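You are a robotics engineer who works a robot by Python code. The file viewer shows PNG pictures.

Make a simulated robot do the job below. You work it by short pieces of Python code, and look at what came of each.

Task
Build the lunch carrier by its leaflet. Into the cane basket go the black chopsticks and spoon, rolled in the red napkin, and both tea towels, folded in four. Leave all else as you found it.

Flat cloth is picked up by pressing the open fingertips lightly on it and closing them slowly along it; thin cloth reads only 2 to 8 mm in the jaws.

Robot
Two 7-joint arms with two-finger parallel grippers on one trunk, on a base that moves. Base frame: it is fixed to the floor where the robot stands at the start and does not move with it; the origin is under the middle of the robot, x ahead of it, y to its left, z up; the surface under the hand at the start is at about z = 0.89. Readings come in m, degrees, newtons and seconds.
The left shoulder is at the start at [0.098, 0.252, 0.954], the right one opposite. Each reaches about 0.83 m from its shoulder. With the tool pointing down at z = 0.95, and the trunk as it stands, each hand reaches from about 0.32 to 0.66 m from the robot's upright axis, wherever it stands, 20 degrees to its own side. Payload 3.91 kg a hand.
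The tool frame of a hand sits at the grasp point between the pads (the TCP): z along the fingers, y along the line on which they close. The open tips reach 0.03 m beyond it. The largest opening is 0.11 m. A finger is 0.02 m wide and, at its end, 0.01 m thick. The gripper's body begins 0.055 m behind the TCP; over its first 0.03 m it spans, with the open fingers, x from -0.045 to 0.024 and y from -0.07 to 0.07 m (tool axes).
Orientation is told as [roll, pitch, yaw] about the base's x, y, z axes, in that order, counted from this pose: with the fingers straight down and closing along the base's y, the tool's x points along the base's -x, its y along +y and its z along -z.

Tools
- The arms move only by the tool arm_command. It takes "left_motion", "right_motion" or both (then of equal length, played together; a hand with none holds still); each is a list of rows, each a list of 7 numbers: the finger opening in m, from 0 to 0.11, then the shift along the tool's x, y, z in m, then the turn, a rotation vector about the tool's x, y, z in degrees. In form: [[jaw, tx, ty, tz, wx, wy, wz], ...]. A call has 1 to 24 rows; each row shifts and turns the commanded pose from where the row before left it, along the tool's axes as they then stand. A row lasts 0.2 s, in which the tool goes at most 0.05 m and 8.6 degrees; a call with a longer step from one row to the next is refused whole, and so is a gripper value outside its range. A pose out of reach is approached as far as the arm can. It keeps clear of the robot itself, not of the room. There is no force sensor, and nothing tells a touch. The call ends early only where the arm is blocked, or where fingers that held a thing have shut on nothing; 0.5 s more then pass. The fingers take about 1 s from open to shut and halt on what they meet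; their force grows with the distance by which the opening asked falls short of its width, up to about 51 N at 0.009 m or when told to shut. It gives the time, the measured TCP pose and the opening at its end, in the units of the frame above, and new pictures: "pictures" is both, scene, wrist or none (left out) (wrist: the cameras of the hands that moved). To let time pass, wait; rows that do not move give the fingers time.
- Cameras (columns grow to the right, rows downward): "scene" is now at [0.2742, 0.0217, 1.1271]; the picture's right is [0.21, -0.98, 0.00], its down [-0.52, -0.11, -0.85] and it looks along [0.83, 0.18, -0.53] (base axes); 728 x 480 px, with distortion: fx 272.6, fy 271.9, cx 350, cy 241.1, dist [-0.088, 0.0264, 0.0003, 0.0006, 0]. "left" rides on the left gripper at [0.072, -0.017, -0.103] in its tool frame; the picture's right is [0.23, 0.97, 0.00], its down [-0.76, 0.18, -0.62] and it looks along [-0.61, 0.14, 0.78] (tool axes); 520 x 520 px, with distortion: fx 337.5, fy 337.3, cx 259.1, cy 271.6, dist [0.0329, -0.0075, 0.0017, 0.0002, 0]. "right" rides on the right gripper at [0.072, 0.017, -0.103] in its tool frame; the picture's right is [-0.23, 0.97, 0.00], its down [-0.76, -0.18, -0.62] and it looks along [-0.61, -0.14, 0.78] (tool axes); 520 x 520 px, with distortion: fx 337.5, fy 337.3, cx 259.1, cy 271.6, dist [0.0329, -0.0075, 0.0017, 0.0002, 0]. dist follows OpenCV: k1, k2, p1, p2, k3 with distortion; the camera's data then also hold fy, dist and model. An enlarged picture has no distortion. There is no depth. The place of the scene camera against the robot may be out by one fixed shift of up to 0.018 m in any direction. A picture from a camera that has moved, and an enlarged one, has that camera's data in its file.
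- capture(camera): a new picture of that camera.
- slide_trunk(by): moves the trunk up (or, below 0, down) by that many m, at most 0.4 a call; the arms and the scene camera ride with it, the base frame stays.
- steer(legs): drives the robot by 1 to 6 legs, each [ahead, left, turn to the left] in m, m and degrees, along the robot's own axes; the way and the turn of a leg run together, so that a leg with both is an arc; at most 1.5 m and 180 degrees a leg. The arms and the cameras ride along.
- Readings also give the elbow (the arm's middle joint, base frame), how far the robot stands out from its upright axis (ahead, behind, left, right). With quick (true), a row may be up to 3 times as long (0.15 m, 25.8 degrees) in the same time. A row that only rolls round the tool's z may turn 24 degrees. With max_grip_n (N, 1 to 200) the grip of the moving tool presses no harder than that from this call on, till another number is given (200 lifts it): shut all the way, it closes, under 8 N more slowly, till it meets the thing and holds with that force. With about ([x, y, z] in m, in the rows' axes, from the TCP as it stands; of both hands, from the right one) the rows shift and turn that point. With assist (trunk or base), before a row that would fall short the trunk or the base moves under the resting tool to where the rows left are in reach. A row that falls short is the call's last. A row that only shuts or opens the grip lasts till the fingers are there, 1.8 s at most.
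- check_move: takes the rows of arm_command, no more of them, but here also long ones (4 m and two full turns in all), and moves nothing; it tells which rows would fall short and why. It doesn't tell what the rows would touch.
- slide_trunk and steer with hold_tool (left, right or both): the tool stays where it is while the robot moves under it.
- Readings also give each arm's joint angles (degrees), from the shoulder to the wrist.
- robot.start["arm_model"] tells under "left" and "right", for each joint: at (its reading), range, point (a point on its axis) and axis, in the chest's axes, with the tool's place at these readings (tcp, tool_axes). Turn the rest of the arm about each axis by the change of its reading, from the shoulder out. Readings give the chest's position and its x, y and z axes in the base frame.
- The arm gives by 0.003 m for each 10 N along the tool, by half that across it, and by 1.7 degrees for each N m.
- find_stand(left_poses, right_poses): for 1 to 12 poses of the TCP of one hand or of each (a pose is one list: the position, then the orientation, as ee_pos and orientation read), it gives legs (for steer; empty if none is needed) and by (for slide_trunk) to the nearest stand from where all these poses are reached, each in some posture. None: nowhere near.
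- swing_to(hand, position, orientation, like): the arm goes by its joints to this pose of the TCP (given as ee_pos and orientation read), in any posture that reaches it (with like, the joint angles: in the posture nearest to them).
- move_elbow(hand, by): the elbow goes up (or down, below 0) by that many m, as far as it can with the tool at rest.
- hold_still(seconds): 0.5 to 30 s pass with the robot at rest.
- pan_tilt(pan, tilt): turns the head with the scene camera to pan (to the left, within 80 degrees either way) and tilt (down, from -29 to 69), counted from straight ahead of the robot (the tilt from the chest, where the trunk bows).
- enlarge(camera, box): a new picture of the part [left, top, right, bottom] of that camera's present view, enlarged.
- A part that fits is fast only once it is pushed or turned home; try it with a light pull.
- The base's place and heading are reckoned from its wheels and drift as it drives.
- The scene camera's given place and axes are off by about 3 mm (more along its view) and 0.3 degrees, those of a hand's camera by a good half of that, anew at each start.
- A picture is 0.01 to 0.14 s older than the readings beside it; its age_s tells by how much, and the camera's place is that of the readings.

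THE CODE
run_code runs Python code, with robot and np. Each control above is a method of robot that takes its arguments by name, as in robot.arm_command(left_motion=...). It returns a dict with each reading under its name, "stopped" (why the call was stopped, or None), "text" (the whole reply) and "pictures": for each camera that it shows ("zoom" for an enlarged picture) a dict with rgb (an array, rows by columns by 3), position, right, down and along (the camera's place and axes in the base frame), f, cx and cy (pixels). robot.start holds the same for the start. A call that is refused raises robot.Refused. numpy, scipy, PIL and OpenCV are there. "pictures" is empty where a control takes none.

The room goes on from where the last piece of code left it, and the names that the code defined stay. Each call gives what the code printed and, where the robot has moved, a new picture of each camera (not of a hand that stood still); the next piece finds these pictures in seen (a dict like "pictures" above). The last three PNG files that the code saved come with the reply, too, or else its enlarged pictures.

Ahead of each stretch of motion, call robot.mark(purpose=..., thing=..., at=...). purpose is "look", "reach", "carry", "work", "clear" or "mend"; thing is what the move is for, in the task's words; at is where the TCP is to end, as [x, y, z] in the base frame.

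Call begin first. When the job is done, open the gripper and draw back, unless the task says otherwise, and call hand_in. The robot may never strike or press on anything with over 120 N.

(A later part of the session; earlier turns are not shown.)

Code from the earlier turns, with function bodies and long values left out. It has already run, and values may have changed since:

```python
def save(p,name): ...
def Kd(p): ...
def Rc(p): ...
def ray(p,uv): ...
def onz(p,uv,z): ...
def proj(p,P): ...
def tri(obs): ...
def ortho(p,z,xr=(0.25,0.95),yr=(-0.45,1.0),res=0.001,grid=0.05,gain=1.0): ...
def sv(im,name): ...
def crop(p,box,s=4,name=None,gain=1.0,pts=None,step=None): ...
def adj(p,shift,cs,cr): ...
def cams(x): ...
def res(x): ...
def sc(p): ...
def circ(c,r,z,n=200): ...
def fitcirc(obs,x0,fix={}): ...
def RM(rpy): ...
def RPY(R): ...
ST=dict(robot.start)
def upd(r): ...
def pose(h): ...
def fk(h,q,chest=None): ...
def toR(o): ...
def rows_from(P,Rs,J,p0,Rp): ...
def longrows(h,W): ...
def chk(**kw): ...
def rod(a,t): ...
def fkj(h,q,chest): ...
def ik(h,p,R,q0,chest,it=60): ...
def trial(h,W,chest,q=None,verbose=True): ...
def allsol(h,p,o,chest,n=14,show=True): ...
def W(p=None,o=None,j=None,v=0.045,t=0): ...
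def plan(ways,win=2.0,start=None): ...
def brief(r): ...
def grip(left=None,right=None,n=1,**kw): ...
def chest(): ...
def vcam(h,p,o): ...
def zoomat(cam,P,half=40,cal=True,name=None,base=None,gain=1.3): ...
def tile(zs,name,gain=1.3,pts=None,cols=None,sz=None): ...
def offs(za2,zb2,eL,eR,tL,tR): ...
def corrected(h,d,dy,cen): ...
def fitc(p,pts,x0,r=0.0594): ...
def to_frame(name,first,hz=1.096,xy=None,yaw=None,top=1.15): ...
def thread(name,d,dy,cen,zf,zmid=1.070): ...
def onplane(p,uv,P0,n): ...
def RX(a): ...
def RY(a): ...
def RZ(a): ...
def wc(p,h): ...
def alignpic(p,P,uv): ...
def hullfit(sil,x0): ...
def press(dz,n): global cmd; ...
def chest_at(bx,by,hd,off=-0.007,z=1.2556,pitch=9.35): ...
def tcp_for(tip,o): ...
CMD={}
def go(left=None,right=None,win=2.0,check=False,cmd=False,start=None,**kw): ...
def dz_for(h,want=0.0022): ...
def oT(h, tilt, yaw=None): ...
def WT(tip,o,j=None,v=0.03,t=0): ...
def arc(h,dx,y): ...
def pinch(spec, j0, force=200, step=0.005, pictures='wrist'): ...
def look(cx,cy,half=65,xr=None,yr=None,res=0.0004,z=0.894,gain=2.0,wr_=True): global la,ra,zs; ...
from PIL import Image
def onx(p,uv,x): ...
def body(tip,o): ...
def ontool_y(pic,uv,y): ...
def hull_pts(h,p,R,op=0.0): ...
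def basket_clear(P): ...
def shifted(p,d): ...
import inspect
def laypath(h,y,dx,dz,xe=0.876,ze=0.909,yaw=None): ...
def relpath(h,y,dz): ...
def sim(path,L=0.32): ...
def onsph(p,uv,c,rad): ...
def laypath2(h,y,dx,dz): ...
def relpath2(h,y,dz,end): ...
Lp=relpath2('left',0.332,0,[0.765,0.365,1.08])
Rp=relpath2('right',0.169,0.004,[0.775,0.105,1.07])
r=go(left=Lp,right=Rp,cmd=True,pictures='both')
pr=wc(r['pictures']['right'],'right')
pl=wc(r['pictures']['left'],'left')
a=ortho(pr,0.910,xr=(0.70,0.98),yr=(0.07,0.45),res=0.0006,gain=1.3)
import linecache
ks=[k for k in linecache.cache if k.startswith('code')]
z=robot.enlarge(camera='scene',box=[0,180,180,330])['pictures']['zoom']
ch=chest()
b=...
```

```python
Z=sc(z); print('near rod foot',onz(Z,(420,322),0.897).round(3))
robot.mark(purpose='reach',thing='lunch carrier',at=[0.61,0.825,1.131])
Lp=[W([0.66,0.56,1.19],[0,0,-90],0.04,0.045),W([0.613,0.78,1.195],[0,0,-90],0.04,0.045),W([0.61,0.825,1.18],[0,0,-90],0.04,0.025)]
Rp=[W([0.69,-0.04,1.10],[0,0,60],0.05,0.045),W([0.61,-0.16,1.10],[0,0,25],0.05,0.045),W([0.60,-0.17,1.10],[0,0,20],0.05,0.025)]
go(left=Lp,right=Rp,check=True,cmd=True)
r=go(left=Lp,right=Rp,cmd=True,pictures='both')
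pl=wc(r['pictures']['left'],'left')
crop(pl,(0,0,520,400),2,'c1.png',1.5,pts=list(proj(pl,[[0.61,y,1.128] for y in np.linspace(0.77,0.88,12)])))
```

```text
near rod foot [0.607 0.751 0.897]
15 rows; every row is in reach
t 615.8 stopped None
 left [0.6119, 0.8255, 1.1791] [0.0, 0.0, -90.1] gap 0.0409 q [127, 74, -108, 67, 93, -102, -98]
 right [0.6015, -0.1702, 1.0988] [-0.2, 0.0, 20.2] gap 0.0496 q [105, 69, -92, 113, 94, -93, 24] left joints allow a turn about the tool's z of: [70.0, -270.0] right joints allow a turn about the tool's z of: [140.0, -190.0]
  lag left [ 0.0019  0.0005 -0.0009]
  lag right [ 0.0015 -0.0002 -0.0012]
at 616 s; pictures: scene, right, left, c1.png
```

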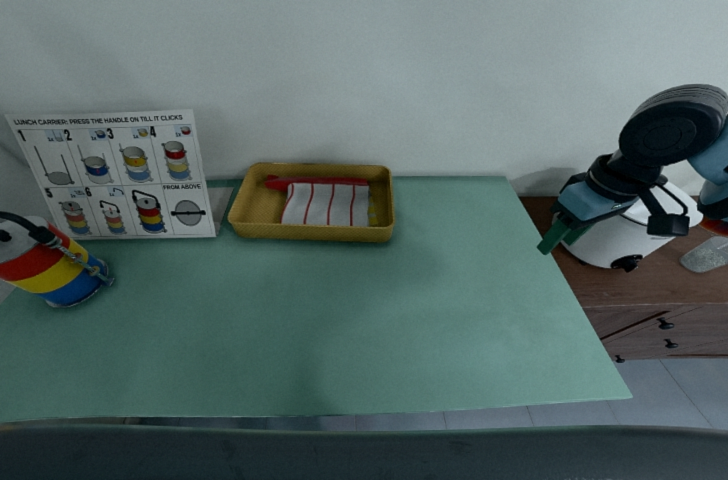

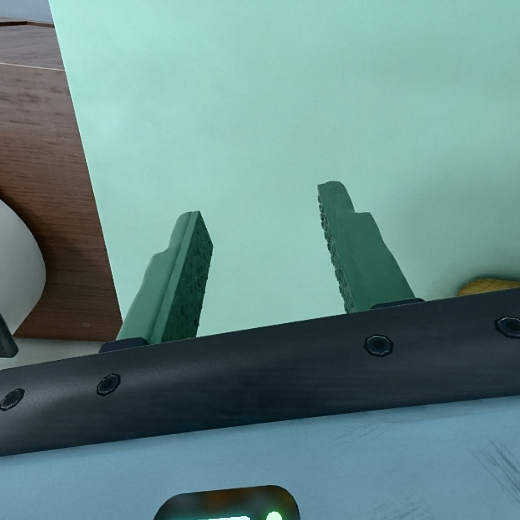

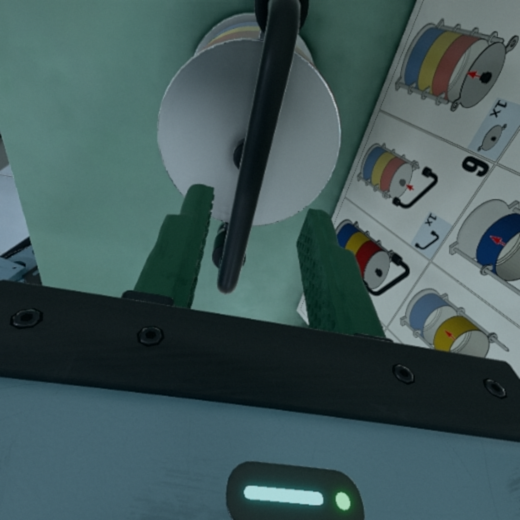

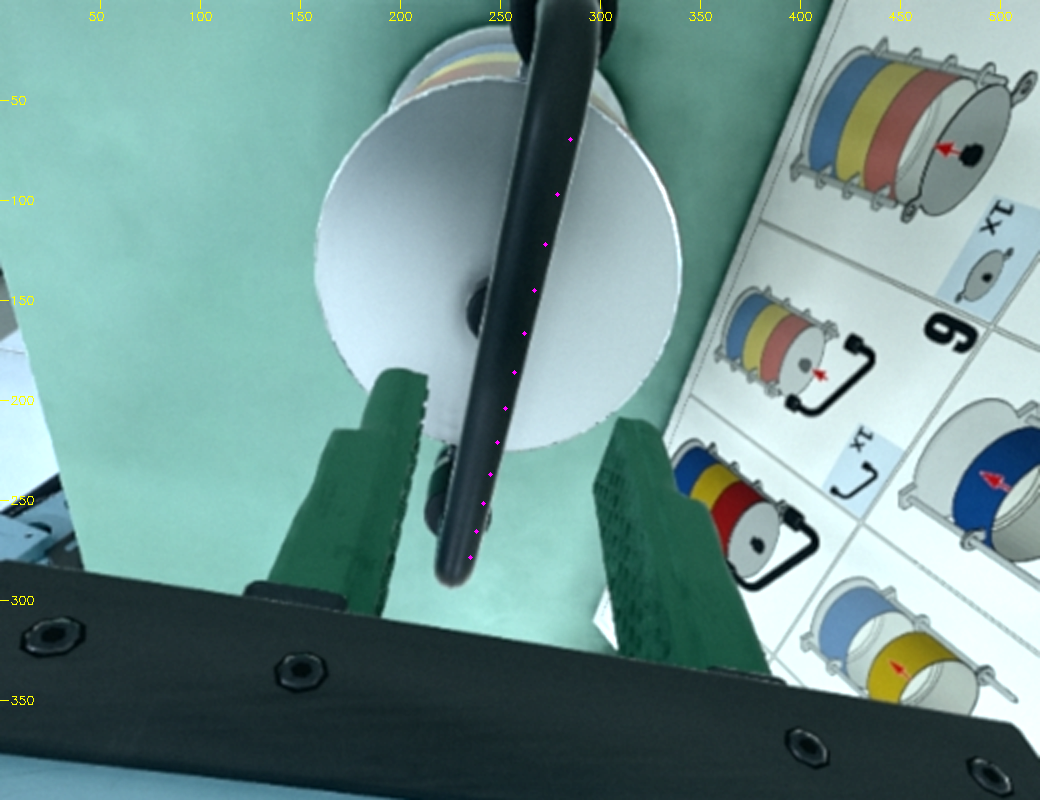

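```python
print(onz(pl,(246,185),1.125).round(4), onz(pl,(270,70),1.125).round(4))
robot.mark(purpose='reach',thing='lunch carrier',at=[0.605,0.825,1.130])
r=go(left=[W([0.604,0.825,1.155],[0,0,-90],0.036,0.02),W([0.604,0.825,1.131],[0,0,-90],0.036,0.015)],cmd=True)
r=grip(left=0,pictures='wrist')
if 0.008<r['left_finger_gap']<0.014:
    robot.mark(purpose='carry',thing='lunch carrier',at=[0.491,-0.0865,1.134])
    Lp=[W([0.604,0.82,1.165],[0,0,-90],0.0,0.015),W([0.58,0.60,1.17],[0,0,-92],0.0,0.03),W([0.555,0.25,1.17],[0,0,-96],0.0,0.035),W([0.546,0.10,1.168],[0,0,-98],0.0,0.03)]
    go(left=Lp,check=True,cmd=True)
    r=go(left=Lp,cmd=True,win=3,pictures='both')
```

```text
[0.605  0.8279 1.125 ] [0.6046 0.878  1.125 ]
t 617.0 stopped None
 left [0.6059, 0.8253, 1.1296] [0.0, 0.0, -90.1] gap 0.0379 q [122, 77, -108, 71, 93, -96, -97]
 right [0.6015, -0.1701, 1.0989] [-0.2, 0.0, 20.3] gap 0.0496 q [105, 69, -92, 113, 94, -93, 24] left joints allow a turn about the tool's z of: [70.0, -270.0]
  lag left [ 0.0019  0.0003 -0.0014]
t 617.8 stopped None
 left [0.607, 0.8252, 1.1297] [0.0, 0.0, -90.1] gap 0.0114 q [122, 77, -108, 71, 93, -96, -97]
 right [0.6018, -0.1702, 1.0986] [-0.2, 0.1, 20.3] gap 0.0496 q [105, 69, -92, 113, 94, -93, 24] left joints allow a turn about the tool's z of: [70.0, -270.0]
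27 rows; every row is in reach
t 625.1 stopped None
 left [0.5471, 0.1002, 1.1686] [0.0, -0.3, -98.1] gap 0.0114 q [124, -1, -98, 92, 115, -81, -9]
 right [0.6019, -0.1703, 1.0986] [-0.2, 0.1, 20.3] gap 0.0496 q [106, 69, -92, 114, 94, -93, 24] left joints allow a turn about the tool's z of: [170.0, -160.0]
  lag left [0.0011 0.0002 0.0006]
at 625 s; pictures: scene, left
```

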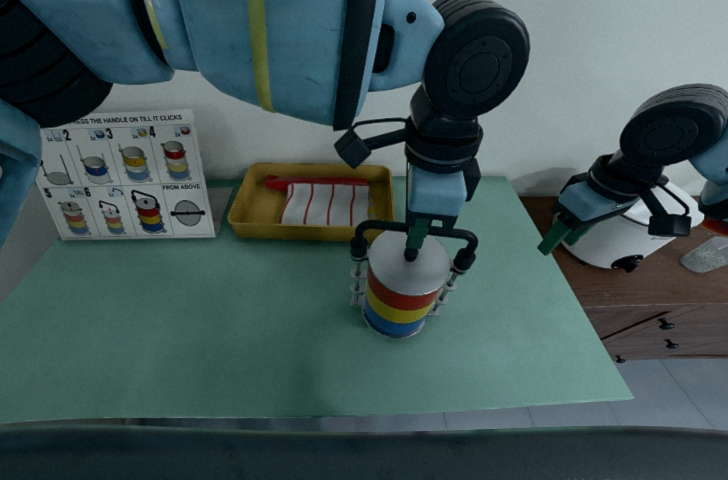

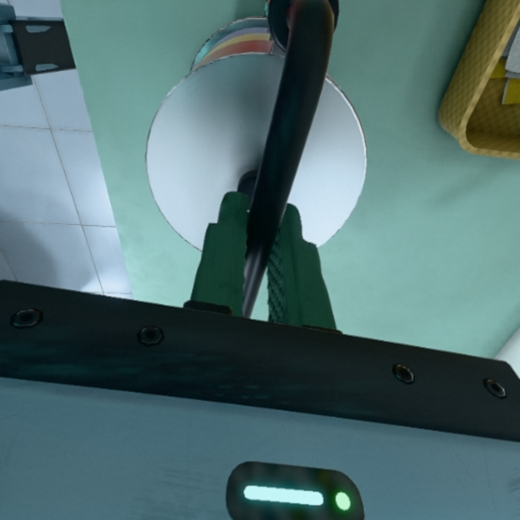

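```python
robot.mark(purpose='carry',thing='lunch carrier',at=[0.491,-0.0865,1.131])
r=upd(robot.steer(legs=[[-0.057,-0.186,0]])); brief(r); print(r['robot x, y, heading'])
CMD['left']=pose('left'); CMD['right']=pose('right')
if not r['stopped']:
    r=go(left=[W([0.491,-0.0865,1.143],[0,0,-98],0.0,0.012),W([0.491,-0.0865,1.1285],[0,0,-98],0.0,0.005)],cmd=True,pictures='both')
    zz=zoomat('scene',[0.492,-0.086,0.99],75); tile([zz],'z1.png',1.5)
```

```text
t 627.8 stopped None
 left [0.4903, -0.0859, 1.1684] [0.0, -0.2, -98.2] gap 0.0114 q [124, -1, -98, 92, 115, -81, -9]
 right [0.545, -0.3563, 1.0987] [-0.2, 0.1, 20.2] gap 0.0496 q [106, 69, -92, 114, 94, -93, 24]
[0.1507, 0.0005, 0.3]
t 629.8 stopped None
 left [0.4905, -0.0863, 1.128] [0.0, -0.3, -98.2] gap 0.0114 q [120, -1, -101, 94, 111, -78, -7]
 right [0.545, -0.356, 1.0989] [-0.2, 0.1, 20.2] gap 0.0496 q [105, 69, -92, 114, 94, -93, 24] left joints allow a turn about the tool's z of: [160.0, -170.0]
  lag left [-0.0005  0.0002 -0.0005]
at 630 s; pictures: scene, right, left, z1.png
```

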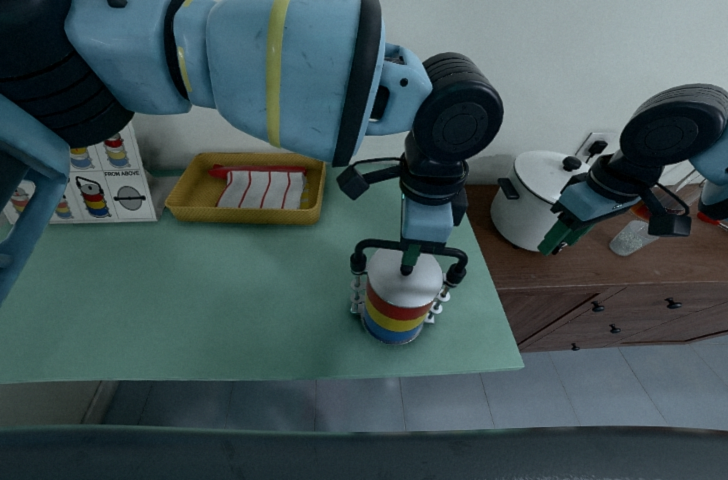

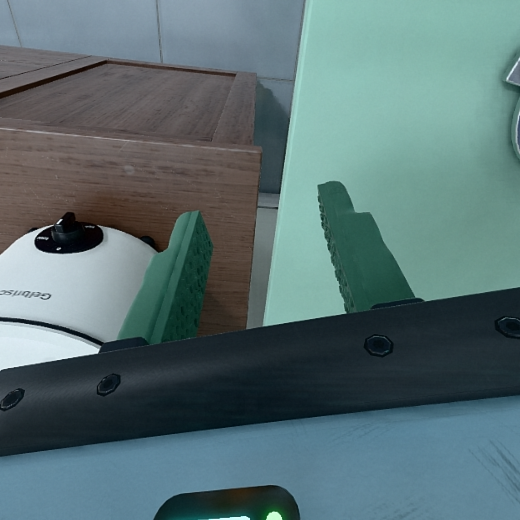

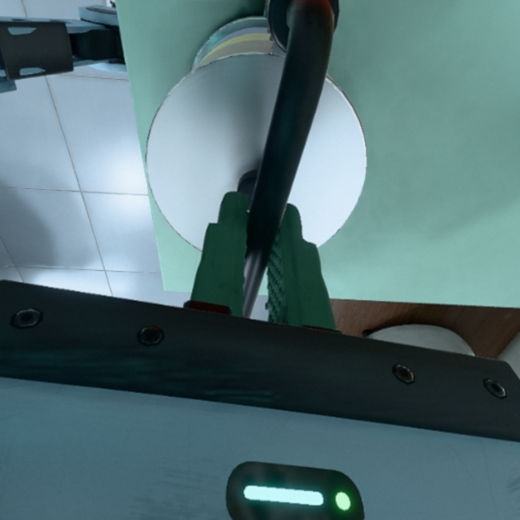

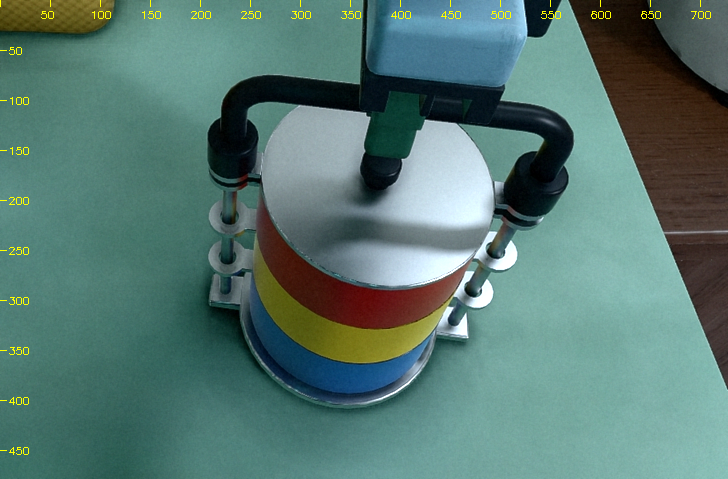

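```python
r=go(left=[W([0.491,-0.0865,1.1245],[0,0,-98],0.0,0.004)],cmd=True,win=1,pictures='wrist')
```

```text
t 630.5 stopped None
 left [0.4901, -0.0865, 1.1278] [0.2, -0.2, -98.2] gap 0.0114 q [120, -2, -101, 94, 111, -78, -7]
 right [0.5441, -0.3559, 1.0991] [-0.2, 0.0, 20.2] gap 0.0496 q [105, 69, -92, 114, 94, -93, 24] left joints allow a turn about the tool's z of: [160.0, -170.0]
  lag left [-0.0009  0.      0.0033]
at 630 s; pictures: scene
```

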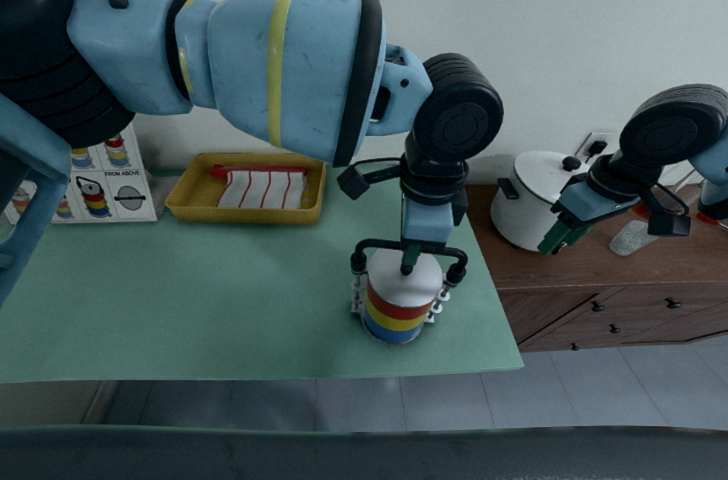

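```python
robot.mark(purpose='clear',thing='lunch carrier',at=[0.50,0.30,1.19])
r=grip(left=0.045)
Lp=[W([0.491,-0.085,1.20],[0,0,-98],0.045,0.025),W([0.495,0.05,1.21],[0,0,-85],0.06,0.04),W([0.50,0.30,1.19],[0,0,-50],0.06,0.045)]
go(left=Lp,check=True,cmd=True)
r=go(left=Lp,cmd=True,pictures='scene')
za=zoomat('scene',[0.492,-0.086,1.01],75); zb=zoomat('scene',[0.85,0.28,0.92],62)
Image.fromarray(np.clip(za['rgb']*1.5,0,255).astype(np.uint8)).save('z1.png'); Image.fromarray(np.clip(zb['rgb']*1.6,0,255).astype(np.uint8)).save('z2.png')
zc=zoomat('scene',[0.78,0.72,0.99],75); Image.fromarray(np.clip(zc['rgb']*1.5,0,255).astype(np.uint8)).save('z3.png')
```

```text
t 631.0 stopped None
 left [0.4905, -0.0864, 1.1244] [0.2, -0.2, -98.2] gap 0.0454 q [120, -2, -101, 94, 110, -78, -7]
 right [0.5444, -0.3559, 1.0986] [-0.2, 0.1, 20.2] gap 0.0496 q [105, 69, -92, 114, 94, -93, 24] left joints allow a turn about the tool's z of: [160.0, -170.0]
14 rows; every row is in reach
t 634.9 stopped None
 left [0.5002, 0.3008, 1.19] [0.0, -0.2, -49.9] gap 0.0604 q [134, 63, -109, 120, 110, -93, 6]
 right [0.5441, -0.356, 1.0991] [-0.2, 0.0, 20.2] gap 0.0496 q [105, 69, -92, 113, 94, -93, 24] left joints allow a turn about the tool's z of: [180.0, -170.0]
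  lag left [ 0.0002  0.0008 -0.    ]
at 635 s; pictures: scene, left, z1.png, z2.png, z3.png
```

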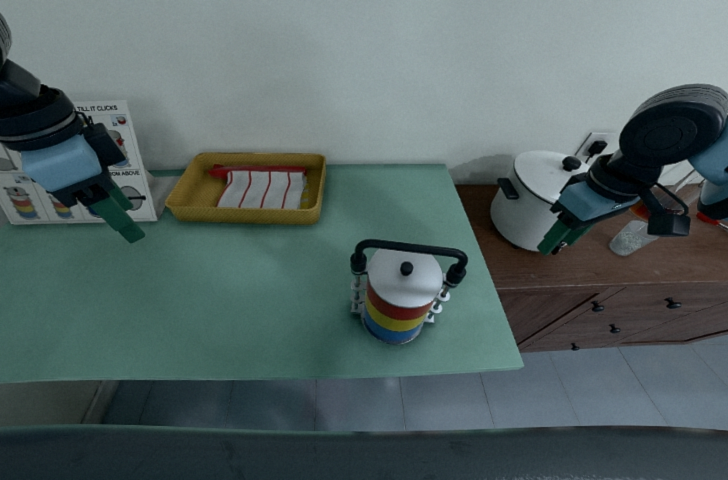

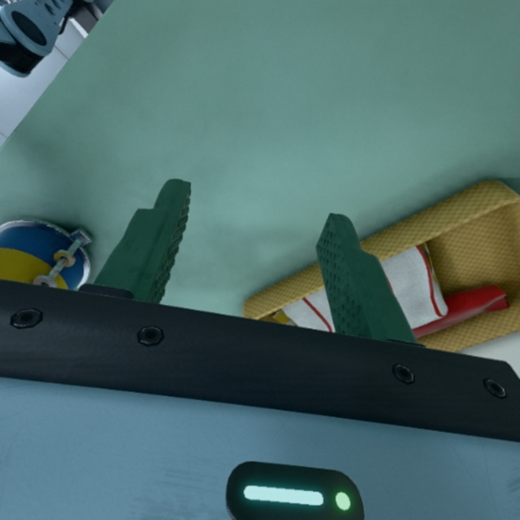

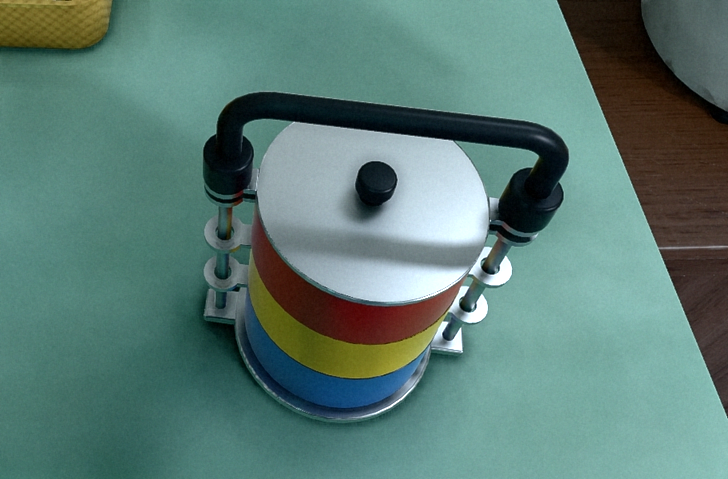

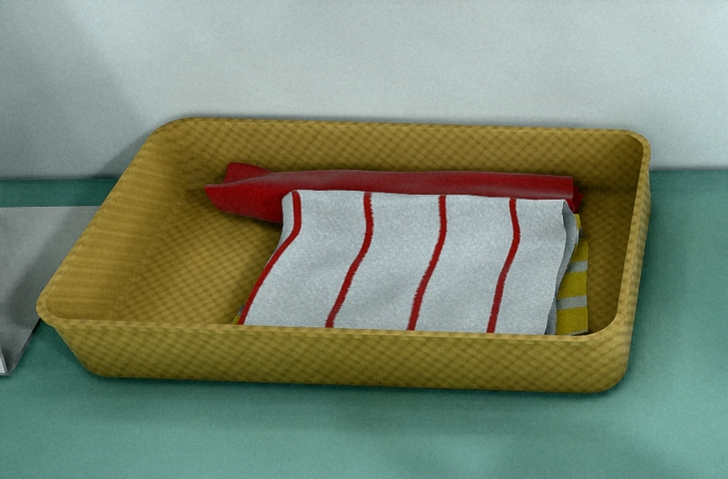

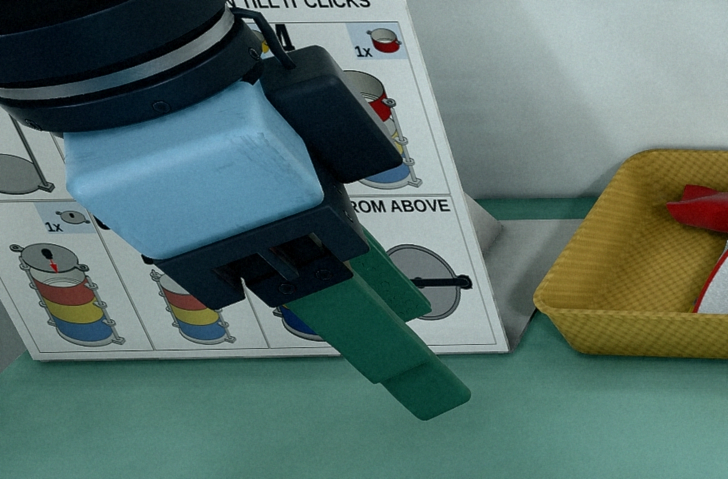

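```python
s0=sc(robot.start['pictures']['scene']); s1=sc(robot.capture(camera='scene')['pictures']['scene'])
a=ortho(s0,0.892,xr=(0.33,1.05),yr=(-0.8,1.0),res=0.0015,grid=0.1,gain=1.3); b=ortho(s1,0.892,xr=(0.33,1.05),yr=(-0.8,1.0),res=0.0015,grid=0.1,gain=1.3)
Image.fromarray(np.vstack([a,b])).save('cmp.png'); Image.fromarray(robot.start['pictures']['scene']['rgb']).save('s0.png')
```

```text
at 635 s; pictures: cmp.png, s0.png
```

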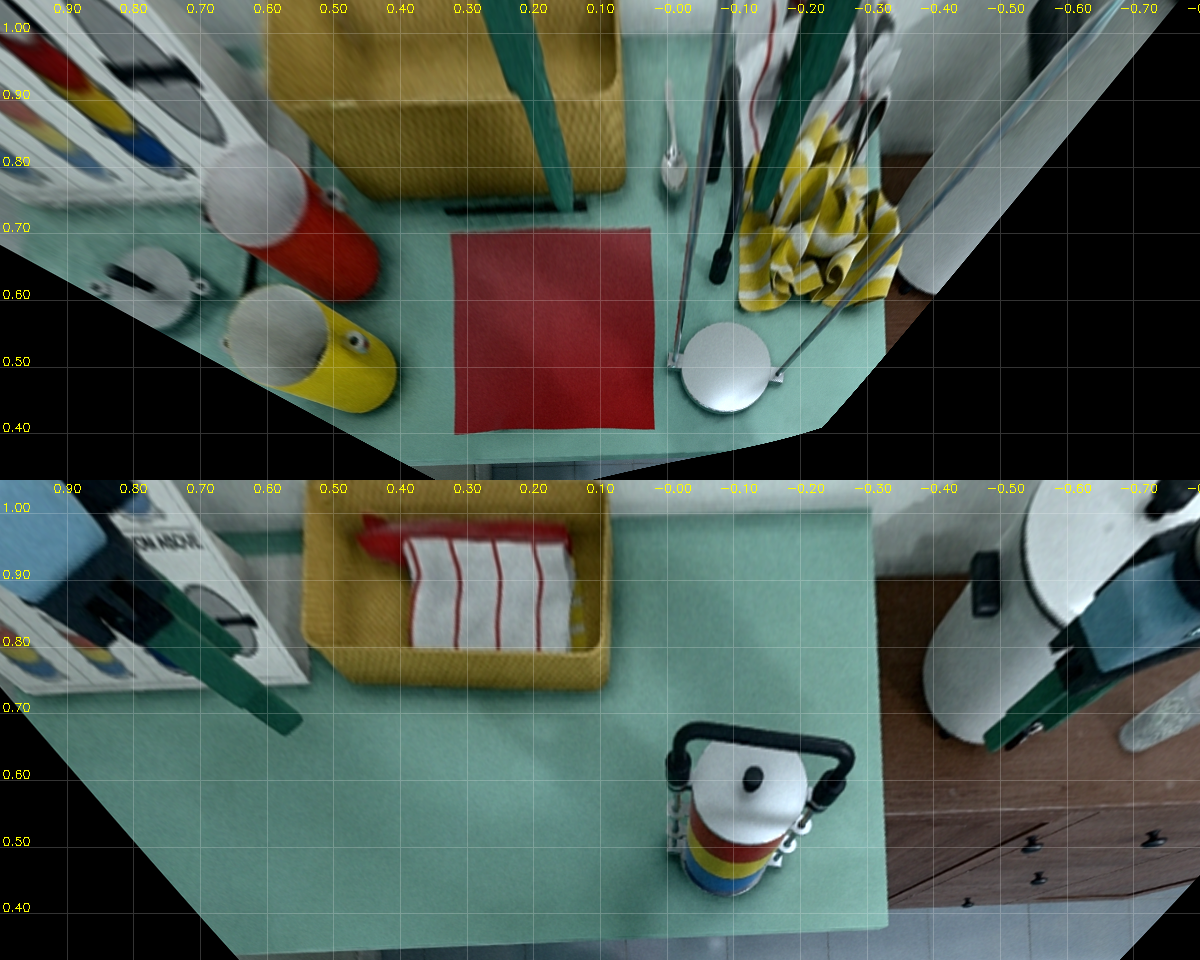

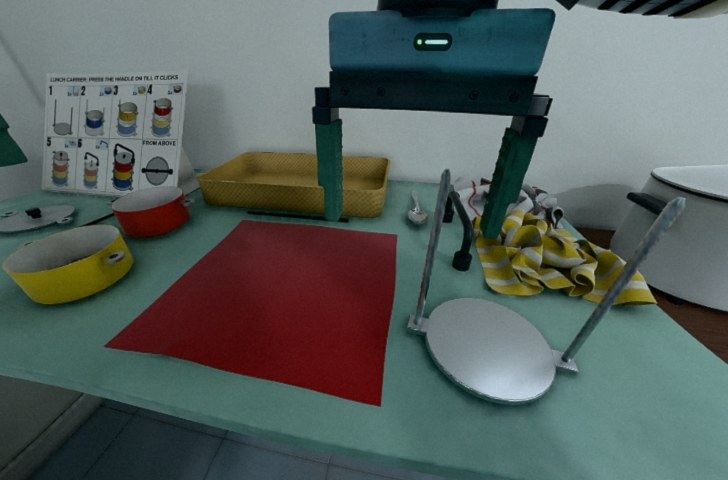

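Request:
hand_in()

```text
Handed in.
```

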